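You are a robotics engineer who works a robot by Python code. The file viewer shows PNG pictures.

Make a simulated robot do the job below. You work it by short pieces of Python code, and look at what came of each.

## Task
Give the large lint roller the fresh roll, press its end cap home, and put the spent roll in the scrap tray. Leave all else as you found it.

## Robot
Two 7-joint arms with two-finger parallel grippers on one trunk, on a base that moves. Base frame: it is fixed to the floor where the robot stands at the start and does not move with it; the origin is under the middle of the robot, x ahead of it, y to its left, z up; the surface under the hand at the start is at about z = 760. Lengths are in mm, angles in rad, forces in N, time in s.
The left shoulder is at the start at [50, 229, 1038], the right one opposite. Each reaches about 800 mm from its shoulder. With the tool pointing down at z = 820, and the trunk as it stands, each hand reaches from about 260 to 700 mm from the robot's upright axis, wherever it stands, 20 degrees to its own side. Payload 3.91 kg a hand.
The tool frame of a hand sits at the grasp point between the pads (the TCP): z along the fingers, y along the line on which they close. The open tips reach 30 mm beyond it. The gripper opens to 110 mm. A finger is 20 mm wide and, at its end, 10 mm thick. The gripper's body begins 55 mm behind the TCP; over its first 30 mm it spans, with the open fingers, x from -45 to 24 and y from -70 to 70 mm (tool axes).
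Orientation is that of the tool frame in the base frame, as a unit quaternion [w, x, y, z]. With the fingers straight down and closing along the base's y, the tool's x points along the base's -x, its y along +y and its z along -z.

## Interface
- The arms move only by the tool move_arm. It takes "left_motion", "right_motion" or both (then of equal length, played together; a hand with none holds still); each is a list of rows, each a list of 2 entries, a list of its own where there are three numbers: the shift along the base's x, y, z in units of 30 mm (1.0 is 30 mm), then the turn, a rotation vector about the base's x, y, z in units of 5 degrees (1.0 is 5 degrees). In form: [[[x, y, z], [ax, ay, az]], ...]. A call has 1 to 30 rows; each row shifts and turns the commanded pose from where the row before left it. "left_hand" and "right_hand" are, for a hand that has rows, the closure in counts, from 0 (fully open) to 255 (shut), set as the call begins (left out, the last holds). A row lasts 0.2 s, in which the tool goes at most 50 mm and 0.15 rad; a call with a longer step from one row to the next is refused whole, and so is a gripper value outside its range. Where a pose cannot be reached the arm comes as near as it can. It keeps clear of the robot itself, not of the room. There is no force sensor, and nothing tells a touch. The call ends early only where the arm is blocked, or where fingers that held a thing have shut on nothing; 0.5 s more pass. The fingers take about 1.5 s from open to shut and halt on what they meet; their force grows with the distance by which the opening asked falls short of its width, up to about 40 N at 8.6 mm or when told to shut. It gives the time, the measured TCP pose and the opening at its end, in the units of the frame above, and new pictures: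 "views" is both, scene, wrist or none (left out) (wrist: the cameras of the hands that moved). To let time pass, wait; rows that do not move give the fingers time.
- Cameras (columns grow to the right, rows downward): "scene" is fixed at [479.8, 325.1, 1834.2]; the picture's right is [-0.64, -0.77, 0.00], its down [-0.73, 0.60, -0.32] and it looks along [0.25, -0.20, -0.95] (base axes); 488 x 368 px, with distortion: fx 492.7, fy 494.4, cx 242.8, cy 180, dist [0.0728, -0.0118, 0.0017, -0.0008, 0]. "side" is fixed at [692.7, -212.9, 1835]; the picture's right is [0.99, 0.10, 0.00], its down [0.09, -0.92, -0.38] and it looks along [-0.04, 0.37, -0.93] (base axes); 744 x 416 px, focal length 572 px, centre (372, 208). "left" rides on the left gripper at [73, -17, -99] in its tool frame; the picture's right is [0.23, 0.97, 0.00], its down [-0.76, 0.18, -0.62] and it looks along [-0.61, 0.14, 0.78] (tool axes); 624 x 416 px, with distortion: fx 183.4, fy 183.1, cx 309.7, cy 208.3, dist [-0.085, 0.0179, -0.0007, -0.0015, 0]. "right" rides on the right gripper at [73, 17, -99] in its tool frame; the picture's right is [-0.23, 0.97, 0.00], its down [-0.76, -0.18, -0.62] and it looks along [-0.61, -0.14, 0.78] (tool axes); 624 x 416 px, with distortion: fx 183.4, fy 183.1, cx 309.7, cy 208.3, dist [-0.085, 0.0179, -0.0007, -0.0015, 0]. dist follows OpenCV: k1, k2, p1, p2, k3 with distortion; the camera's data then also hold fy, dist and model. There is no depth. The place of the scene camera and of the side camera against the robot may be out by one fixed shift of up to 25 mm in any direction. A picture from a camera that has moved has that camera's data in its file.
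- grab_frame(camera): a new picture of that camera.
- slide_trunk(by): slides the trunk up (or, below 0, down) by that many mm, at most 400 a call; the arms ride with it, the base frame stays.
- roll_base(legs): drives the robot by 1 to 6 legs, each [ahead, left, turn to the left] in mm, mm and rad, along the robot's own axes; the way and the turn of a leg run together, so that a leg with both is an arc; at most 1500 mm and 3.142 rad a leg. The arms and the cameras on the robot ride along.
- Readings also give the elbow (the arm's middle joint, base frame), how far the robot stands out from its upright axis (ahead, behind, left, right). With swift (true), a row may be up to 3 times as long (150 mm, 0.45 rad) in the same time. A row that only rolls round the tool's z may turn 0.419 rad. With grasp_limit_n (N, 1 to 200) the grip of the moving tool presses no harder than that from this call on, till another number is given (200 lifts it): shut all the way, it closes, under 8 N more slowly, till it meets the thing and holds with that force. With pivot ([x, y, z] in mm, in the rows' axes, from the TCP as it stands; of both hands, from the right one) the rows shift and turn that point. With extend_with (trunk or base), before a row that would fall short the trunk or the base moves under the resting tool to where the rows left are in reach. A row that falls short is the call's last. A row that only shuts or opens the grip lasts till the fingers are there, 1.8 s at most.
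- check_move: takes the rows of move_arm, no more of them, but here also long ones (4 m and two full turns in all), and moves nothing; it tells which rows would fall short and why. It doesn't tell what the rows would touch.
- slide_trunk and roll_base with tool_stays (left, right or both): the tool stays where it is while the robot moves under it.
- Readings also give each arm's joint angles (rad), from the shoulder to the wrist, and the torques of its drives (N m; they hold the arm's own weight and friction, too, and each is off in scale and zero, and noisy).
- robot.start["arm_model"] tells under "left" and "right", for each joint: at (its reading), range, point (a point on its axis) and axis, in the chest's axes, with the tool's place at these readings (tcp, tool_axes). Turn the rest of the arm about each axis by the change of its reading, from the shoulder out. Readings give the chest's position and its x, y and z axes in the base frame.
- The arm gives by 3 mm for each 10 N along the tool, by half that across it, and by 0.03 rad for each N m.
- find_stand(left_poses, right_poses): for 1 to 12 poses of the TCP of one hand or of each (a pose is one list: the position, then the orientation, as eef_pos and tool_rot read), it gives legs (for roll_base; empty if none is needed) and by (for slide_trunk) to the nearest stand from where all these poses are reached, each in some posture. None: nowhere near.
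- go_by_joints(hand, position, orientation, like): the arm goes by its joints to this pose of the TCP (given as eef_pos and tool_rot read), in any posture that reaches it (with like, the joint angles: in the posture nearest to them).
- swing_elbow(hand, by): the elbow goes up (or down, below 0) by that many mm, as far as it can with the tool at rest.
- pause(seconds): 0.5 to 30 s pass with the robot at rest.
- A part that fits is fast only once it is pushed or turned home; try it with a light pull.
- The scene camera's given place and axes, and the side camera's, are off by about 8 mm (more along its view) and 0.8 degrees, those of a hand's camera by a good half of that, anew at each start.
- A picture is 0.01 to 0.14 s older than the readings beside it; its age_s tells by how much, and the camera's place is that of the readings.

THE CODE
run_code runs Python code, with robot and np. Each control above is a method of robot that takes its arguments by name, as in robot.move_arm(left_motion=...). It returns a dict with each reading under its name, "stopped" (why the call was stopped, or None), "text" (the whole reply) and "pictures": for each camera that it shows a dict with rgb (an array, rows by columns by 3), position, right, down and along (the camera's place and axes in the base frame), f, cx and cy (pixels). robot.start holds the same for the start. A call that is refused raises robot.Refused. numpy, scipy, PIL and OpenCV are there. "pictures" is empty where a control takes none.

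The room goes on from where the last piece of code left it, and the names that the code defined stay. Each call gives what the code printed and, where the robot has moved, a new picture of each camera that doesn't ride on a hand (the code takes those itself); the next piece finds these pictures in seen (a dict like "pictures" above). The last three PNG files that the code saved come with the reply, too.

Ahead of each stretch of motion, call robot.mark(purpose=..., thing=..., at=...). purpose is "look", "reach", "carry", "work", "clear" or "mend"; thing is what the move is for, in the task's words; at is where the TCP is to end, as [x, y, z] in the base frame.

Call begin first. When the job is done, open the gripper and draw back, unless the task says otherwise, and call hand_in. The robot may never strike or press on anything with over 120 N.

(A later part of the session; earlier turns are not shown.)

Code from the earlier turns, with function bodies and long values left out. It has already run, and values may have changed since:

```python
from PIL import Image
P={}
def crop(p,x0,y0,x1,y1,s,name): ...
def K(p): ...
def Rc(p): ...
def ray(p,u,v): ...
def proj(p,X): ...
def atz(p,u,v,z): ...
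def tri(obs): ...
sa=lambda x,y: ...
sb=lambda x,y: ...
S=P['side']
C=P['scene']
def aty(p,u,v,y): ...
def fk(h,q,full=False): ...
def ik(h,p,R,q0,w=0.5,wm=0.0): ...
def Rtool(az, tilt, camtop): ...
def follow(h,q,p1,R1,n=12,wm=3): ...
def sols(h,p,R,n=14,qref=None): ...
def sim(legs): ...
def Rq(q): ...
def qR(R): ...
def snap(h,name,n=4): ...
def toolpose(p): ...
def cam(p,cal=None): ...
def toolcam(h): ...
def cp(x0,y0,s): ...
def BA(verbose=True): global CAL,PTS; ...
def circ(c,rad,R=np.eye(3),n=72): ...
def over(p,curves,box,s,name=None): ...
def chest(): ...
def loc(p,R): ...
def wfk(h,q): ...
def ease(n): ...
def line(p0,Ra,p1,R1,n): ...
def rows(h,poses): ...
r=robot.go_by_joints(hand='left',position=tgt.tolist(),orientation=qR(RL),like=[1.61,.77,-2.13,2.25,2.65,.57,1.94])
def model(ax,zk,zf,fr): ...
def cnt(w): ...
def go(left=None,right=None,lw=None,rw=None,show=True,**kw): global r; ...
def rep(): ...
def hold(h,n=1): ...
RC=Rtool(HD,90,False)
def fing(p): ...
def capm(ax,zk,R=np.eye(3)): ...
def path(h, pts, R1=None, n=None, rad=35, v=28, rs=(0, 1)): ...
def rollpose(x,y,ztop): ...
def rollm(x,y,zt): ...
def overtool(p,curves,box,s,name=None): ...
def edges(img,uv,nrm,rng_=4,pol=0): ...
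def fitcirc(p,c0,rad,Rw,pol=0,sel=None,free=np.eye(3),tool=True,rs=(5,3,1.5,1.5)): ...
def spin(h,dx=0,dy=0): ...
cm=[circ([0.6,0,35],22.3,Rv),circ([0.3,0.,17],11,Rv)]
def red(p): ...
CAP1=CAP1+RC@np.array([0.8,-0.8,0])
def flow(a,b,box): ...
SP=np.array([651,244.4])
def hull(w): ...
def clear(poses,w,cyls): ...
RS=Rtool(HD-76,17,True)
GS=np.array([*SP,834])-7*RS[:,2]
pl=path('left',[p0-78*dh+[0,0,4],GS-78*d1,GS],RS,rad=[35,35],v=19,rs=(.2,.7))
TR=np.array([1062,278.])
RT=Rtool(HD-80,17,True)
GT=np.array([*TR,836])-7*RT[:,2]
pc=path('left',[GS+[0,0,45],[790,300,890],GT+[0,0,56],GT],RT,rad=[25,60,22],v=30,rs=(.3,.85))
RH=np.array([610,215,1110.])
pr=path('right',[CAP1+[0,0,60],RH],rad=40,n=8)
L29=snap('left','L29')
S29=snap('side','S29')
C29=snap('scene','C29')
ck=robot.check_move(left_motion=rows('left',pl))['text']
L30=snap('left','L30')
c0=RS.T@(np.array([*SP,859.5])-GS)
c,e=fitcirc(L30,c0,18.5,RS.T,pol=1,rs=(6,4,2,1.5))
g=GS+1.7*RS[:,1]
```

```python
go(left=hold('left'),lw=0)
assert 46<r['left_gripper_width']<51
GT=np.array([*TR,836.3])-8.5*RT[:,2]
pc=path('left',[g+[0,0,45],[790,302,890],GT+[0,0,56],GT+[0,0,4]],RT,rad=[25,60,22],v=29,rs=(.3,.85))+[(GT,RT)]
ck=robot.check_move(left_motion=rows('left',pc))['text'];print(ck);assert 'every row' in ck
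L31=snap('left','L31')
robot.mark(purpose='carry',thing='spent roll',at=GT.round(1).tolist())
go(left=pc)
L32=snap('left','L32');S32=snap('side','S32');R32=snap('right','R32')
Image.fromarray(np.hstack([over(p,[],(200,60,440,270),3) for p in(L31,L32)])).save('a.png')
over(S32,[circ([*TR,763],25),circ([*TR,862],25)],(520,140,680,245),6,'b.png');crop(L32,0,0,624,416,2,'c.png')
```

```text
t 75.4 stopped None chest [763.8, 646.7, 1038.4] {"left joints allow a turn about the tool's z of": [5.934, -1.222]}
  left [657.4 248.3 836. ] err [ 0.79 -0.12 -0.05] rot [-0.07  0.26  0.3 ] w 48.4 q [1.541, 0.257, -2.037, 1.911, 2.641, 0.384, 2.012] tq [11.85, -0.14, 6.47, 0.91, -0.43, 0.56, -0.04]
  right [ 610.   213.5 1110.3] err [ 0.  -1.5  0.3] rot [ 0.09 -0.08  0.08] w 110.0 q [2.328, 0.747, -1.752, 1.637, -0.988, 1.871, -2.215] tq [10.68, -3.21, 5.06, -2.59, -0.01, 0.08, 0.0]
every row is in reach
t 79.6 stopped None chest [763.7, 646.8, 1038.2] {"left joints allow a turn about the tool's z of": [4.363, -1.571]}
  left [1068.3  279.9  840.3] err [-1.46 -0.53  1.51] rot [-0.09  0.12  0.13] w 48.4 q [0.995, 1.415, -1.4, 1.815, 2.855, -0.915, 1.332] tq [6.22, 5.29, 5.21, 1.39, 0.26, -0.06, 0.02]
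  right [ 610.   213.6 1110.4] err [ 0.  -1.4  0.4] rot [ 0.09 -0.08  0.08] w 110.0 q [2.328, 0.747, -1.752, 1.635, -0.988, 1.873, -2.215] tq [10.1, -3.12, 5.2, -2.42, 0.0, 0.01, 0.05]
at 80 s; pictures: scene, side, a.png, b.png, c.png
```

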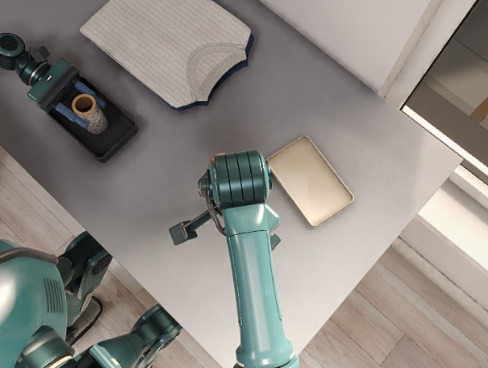

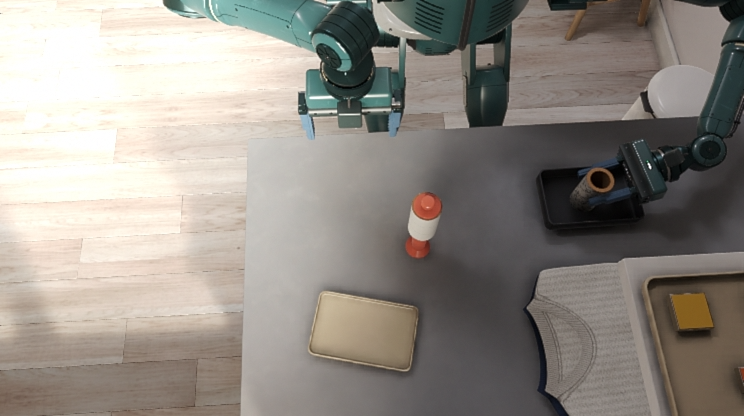

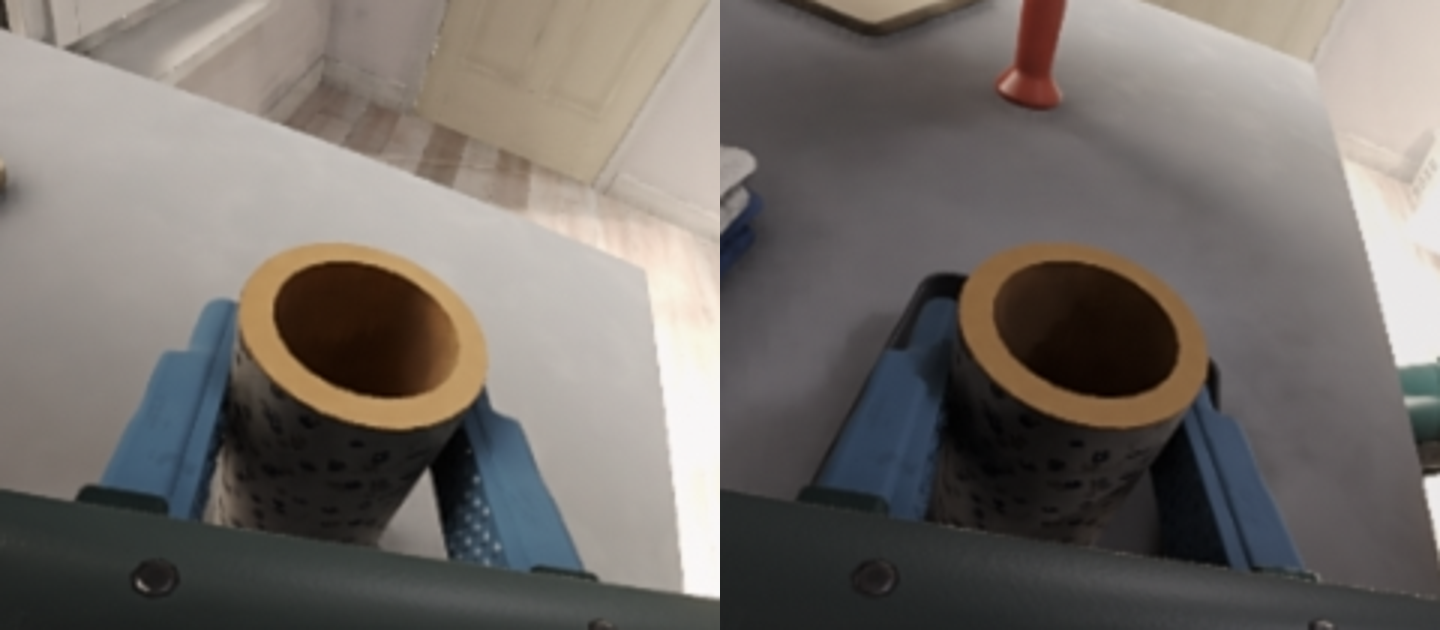

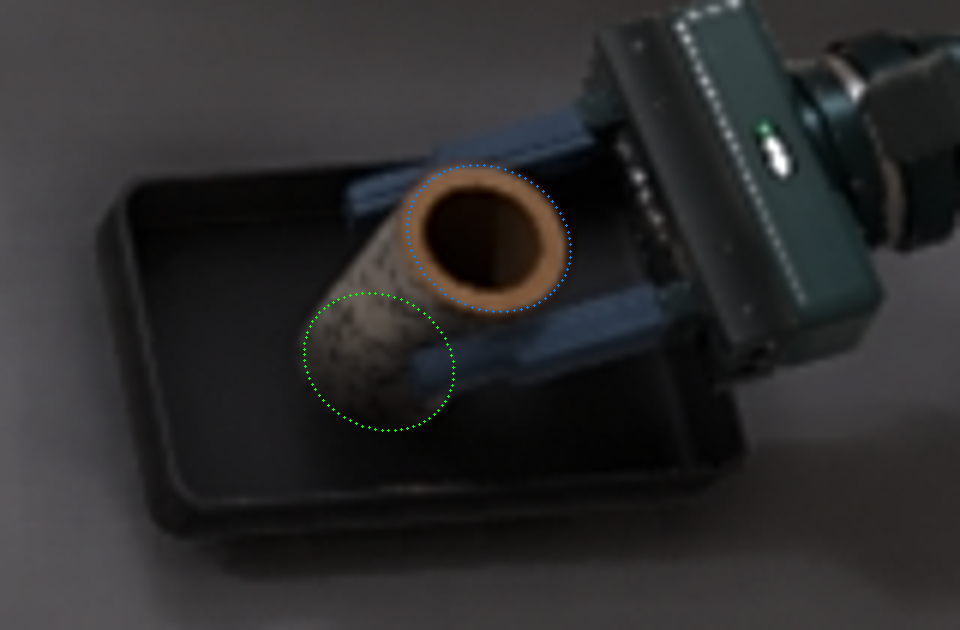

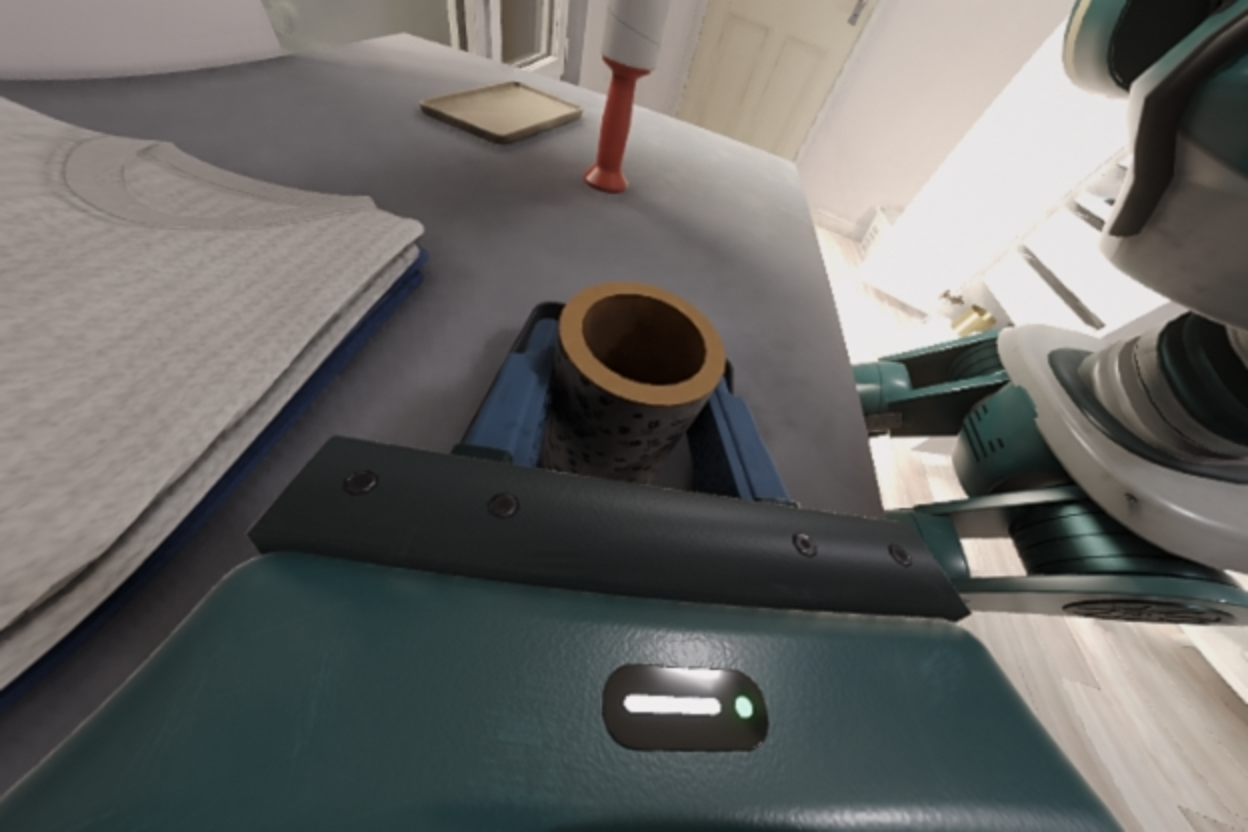

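```python
END=GT+[25,5,150]
pe=path('left',[GT+[5,1,70],END],rad=30,n=7)
ck=robot.check_move(left_motion=rows('left',pe))['text'];print(ck);assert 'every row' in ck
robot.mark(purpose='clear',thing='spent roll',at=END.round(1).tolist())
go(left=hold('left'),lw=80)
assert r['left_gripper_width']>70
go(left=pe,lw=110)
S33=snap('side','S33');C33=snap('scene','C33');R33=snap('right','R33');L33=snap('left','L33')
Image.fromarray(np.vstack([over(p,[],(280,150,680,390),3) for p in(S,S33)])).save('a.png')
crop(R33,0,0,624,416,2,'b.png');crop(L33,180,0,440,260,4,'c.png')
```

```text
every row is in reach
t 80.4 stopped None chest [763.8, 646.7, 1038.1] {"left joints allow a turn about the tool's z of": [4.363, -1.571]}
  left [1067.6  280.1  839. ] err [-2.16 -0.33  0.21] rot [-0.06  0.13 -0.03] w 79.1 q [0.993, 1.415, -1.401, 1.815, 2.855, -0.915, 1.33] tq [7.38, 4.85, 6.08, 1.47, 0.65, -0.09, -0.02]
  right [ 610.1  213.4 1110.3] err [ 0.1 -1.6  0.3] rot [ 0.09 -0.08  0.08] w 110.0 q [2.328, 0.747, -1.752, 1.635, -0.988, 1.873, -2.215] tq [10.73, -3.03, 5.38, -2.8, 0.0, 0.02, 0.03]
t 82.2 stopped None chest [763.7, 646.8, 1038.1] {"left joints allow a turn about the tool's z of": [4.712, -1.222]}
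  left [1094.4  284.9  987.7] err [-0.36 -0.53 -1.09] rot [-0.06 -0.03  0.13] w 110.1 q [1.201, 1.541, -1.176, 1.873, 2.789, -1.1, 1.761] tq [6.4, 3.59, 6.44, -0.08, 0.85, 0.32, -0.07]
  right [ 610.   213.5 1110.3] err [ 0.  -1.5  0.3] rot [ 0.09 -0.08  0.08] w 110.0 q [2.328, 0.747, -1.752, 1.635, -0.988, 1.873, -2.215] tq [10.29, -2.68, 5.01, -2.61, 0.0, 0.04, 0.02]
at 82 s; pictures: scene, side, a.png, b.png, c.png
```

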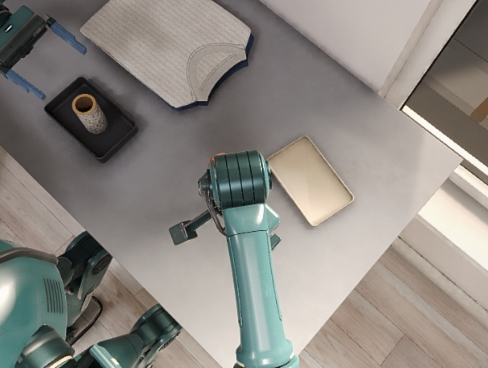

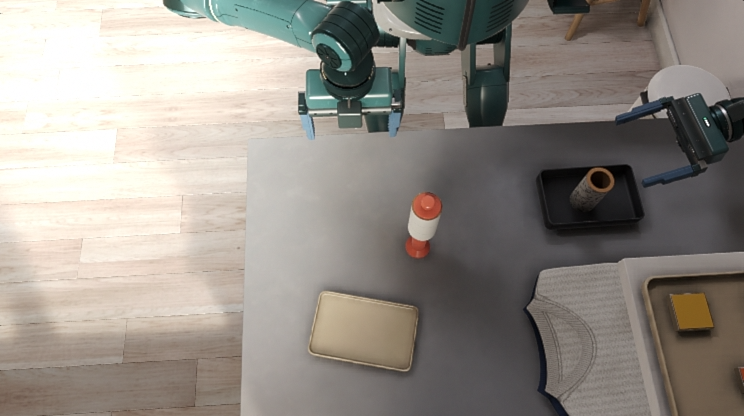

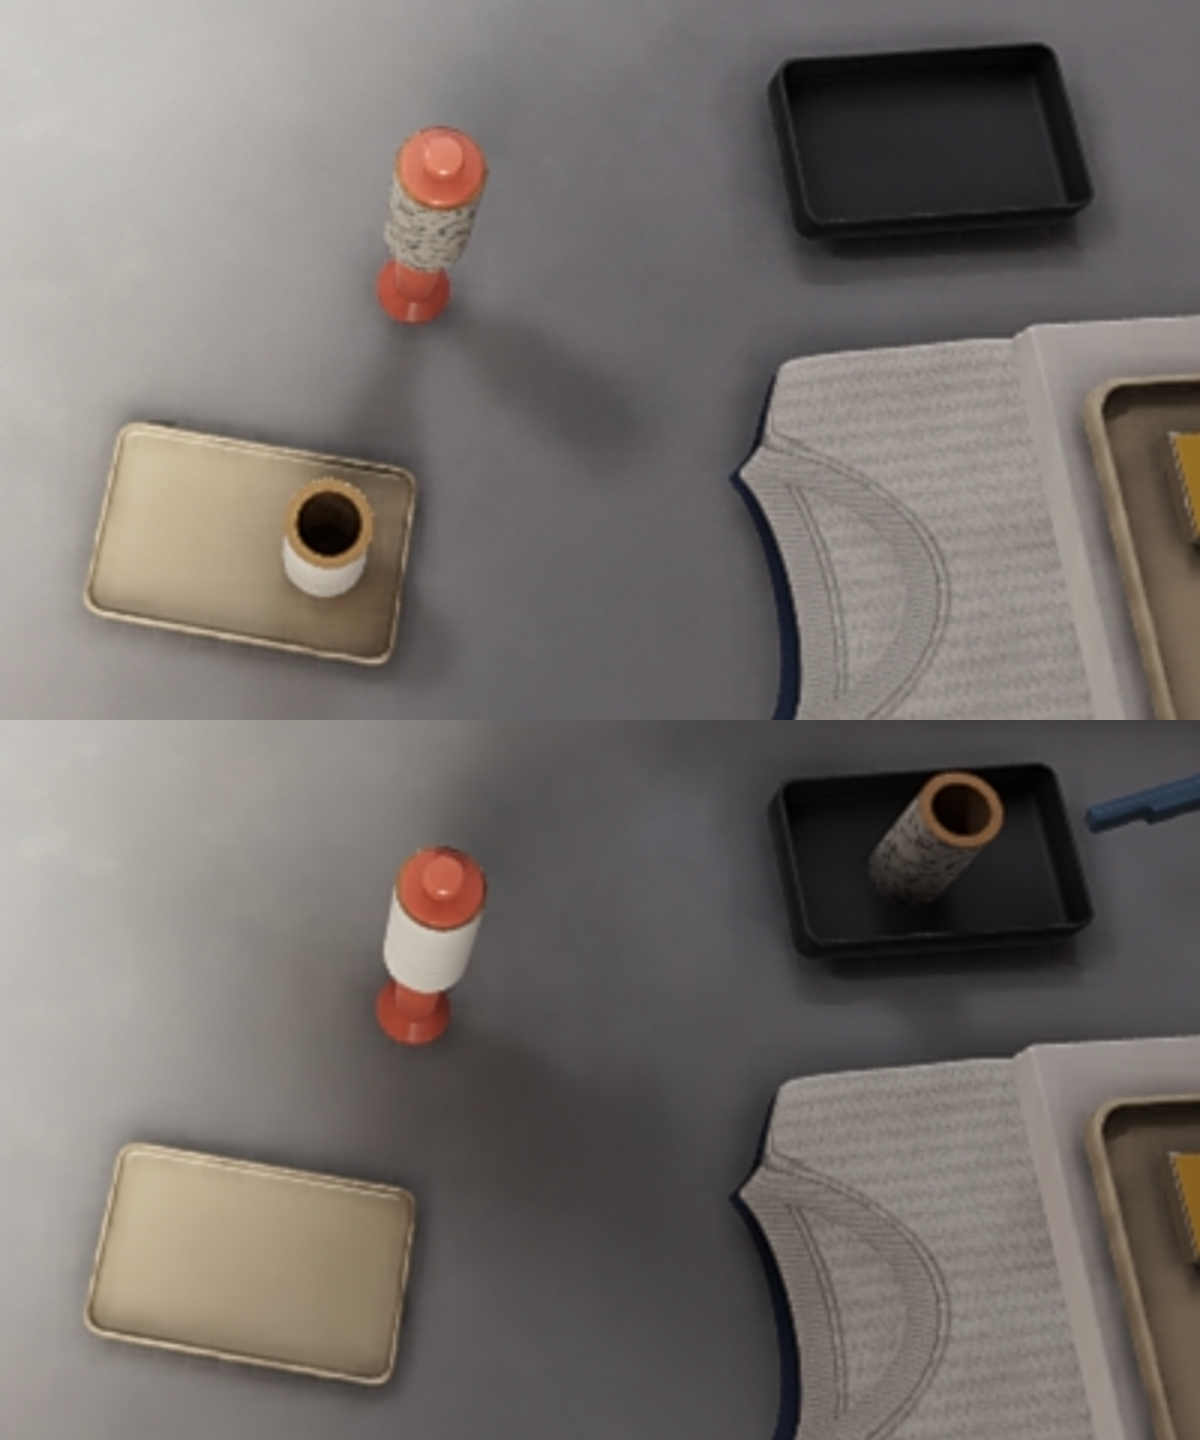

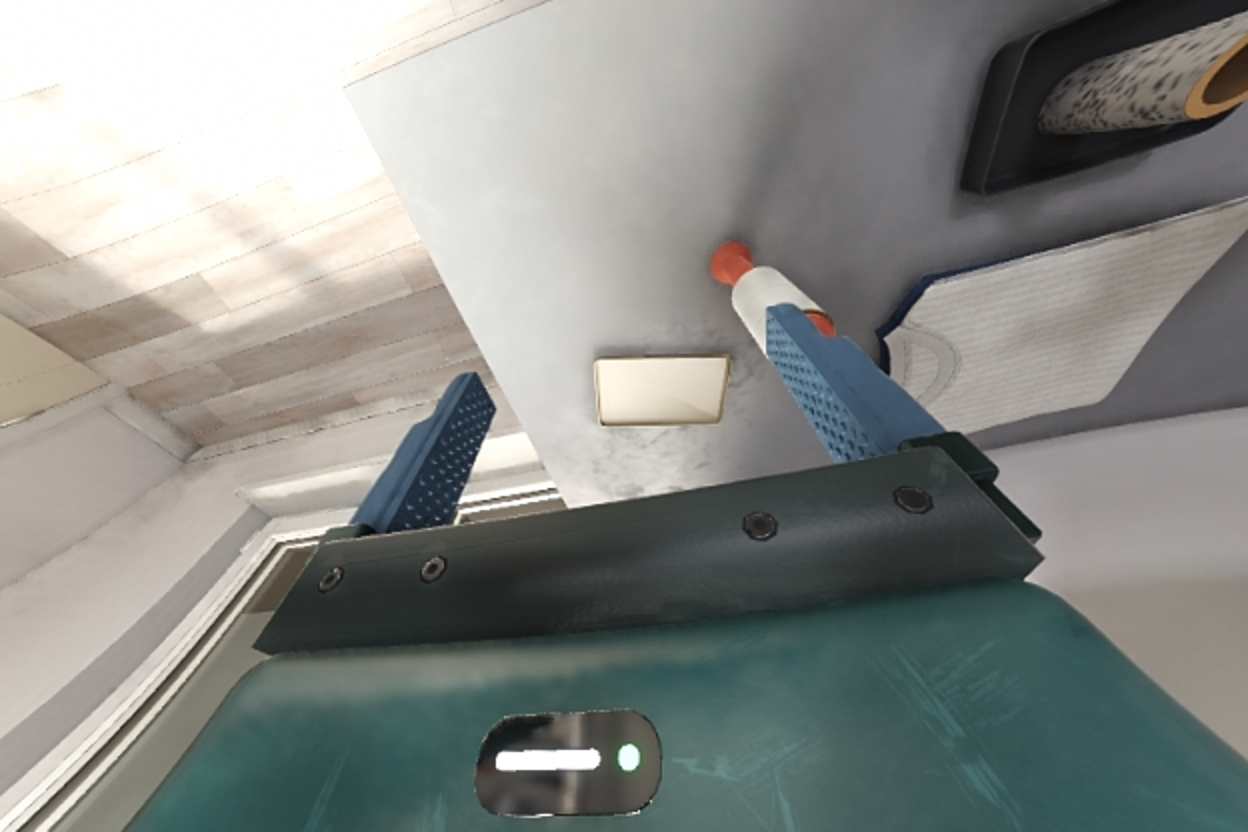

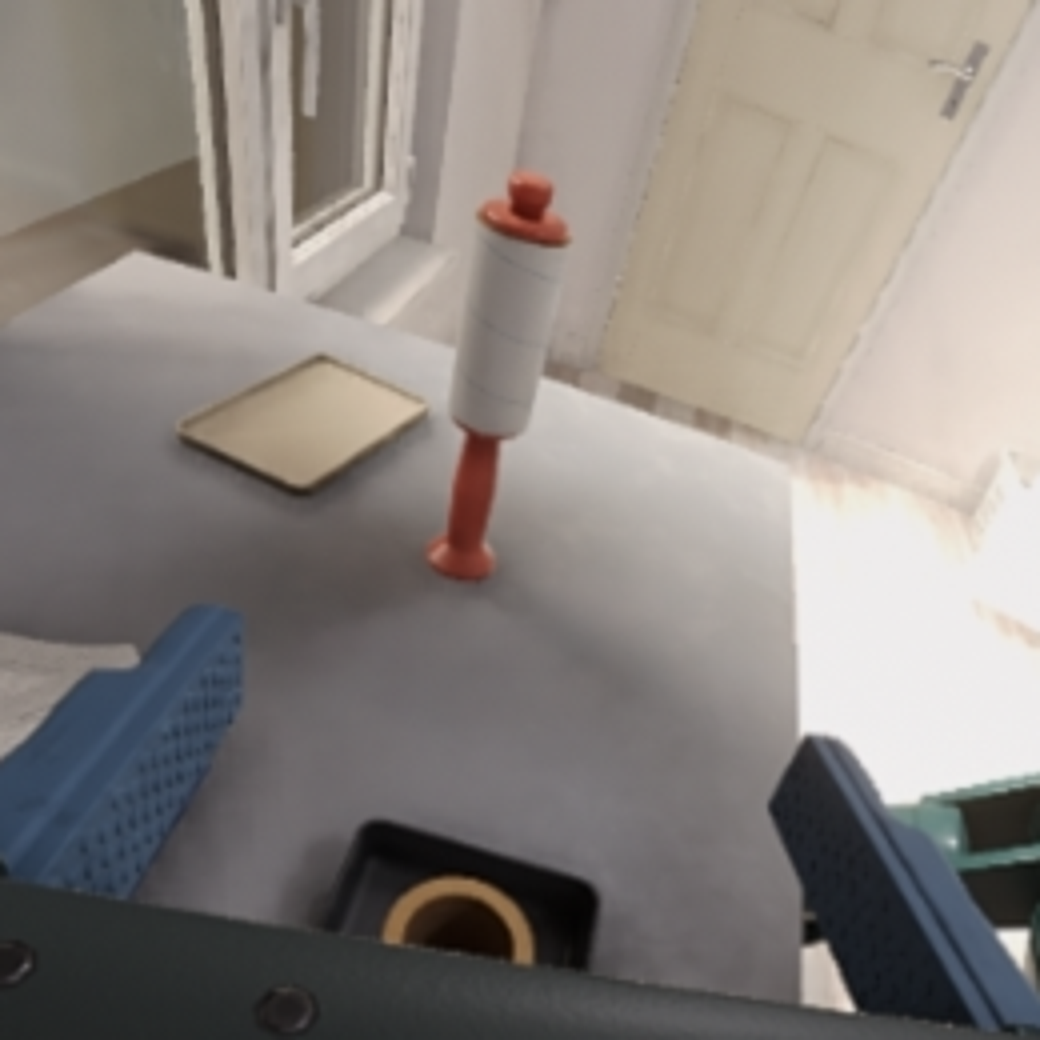

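Request:
hand_in()

```text
Handed in.
```

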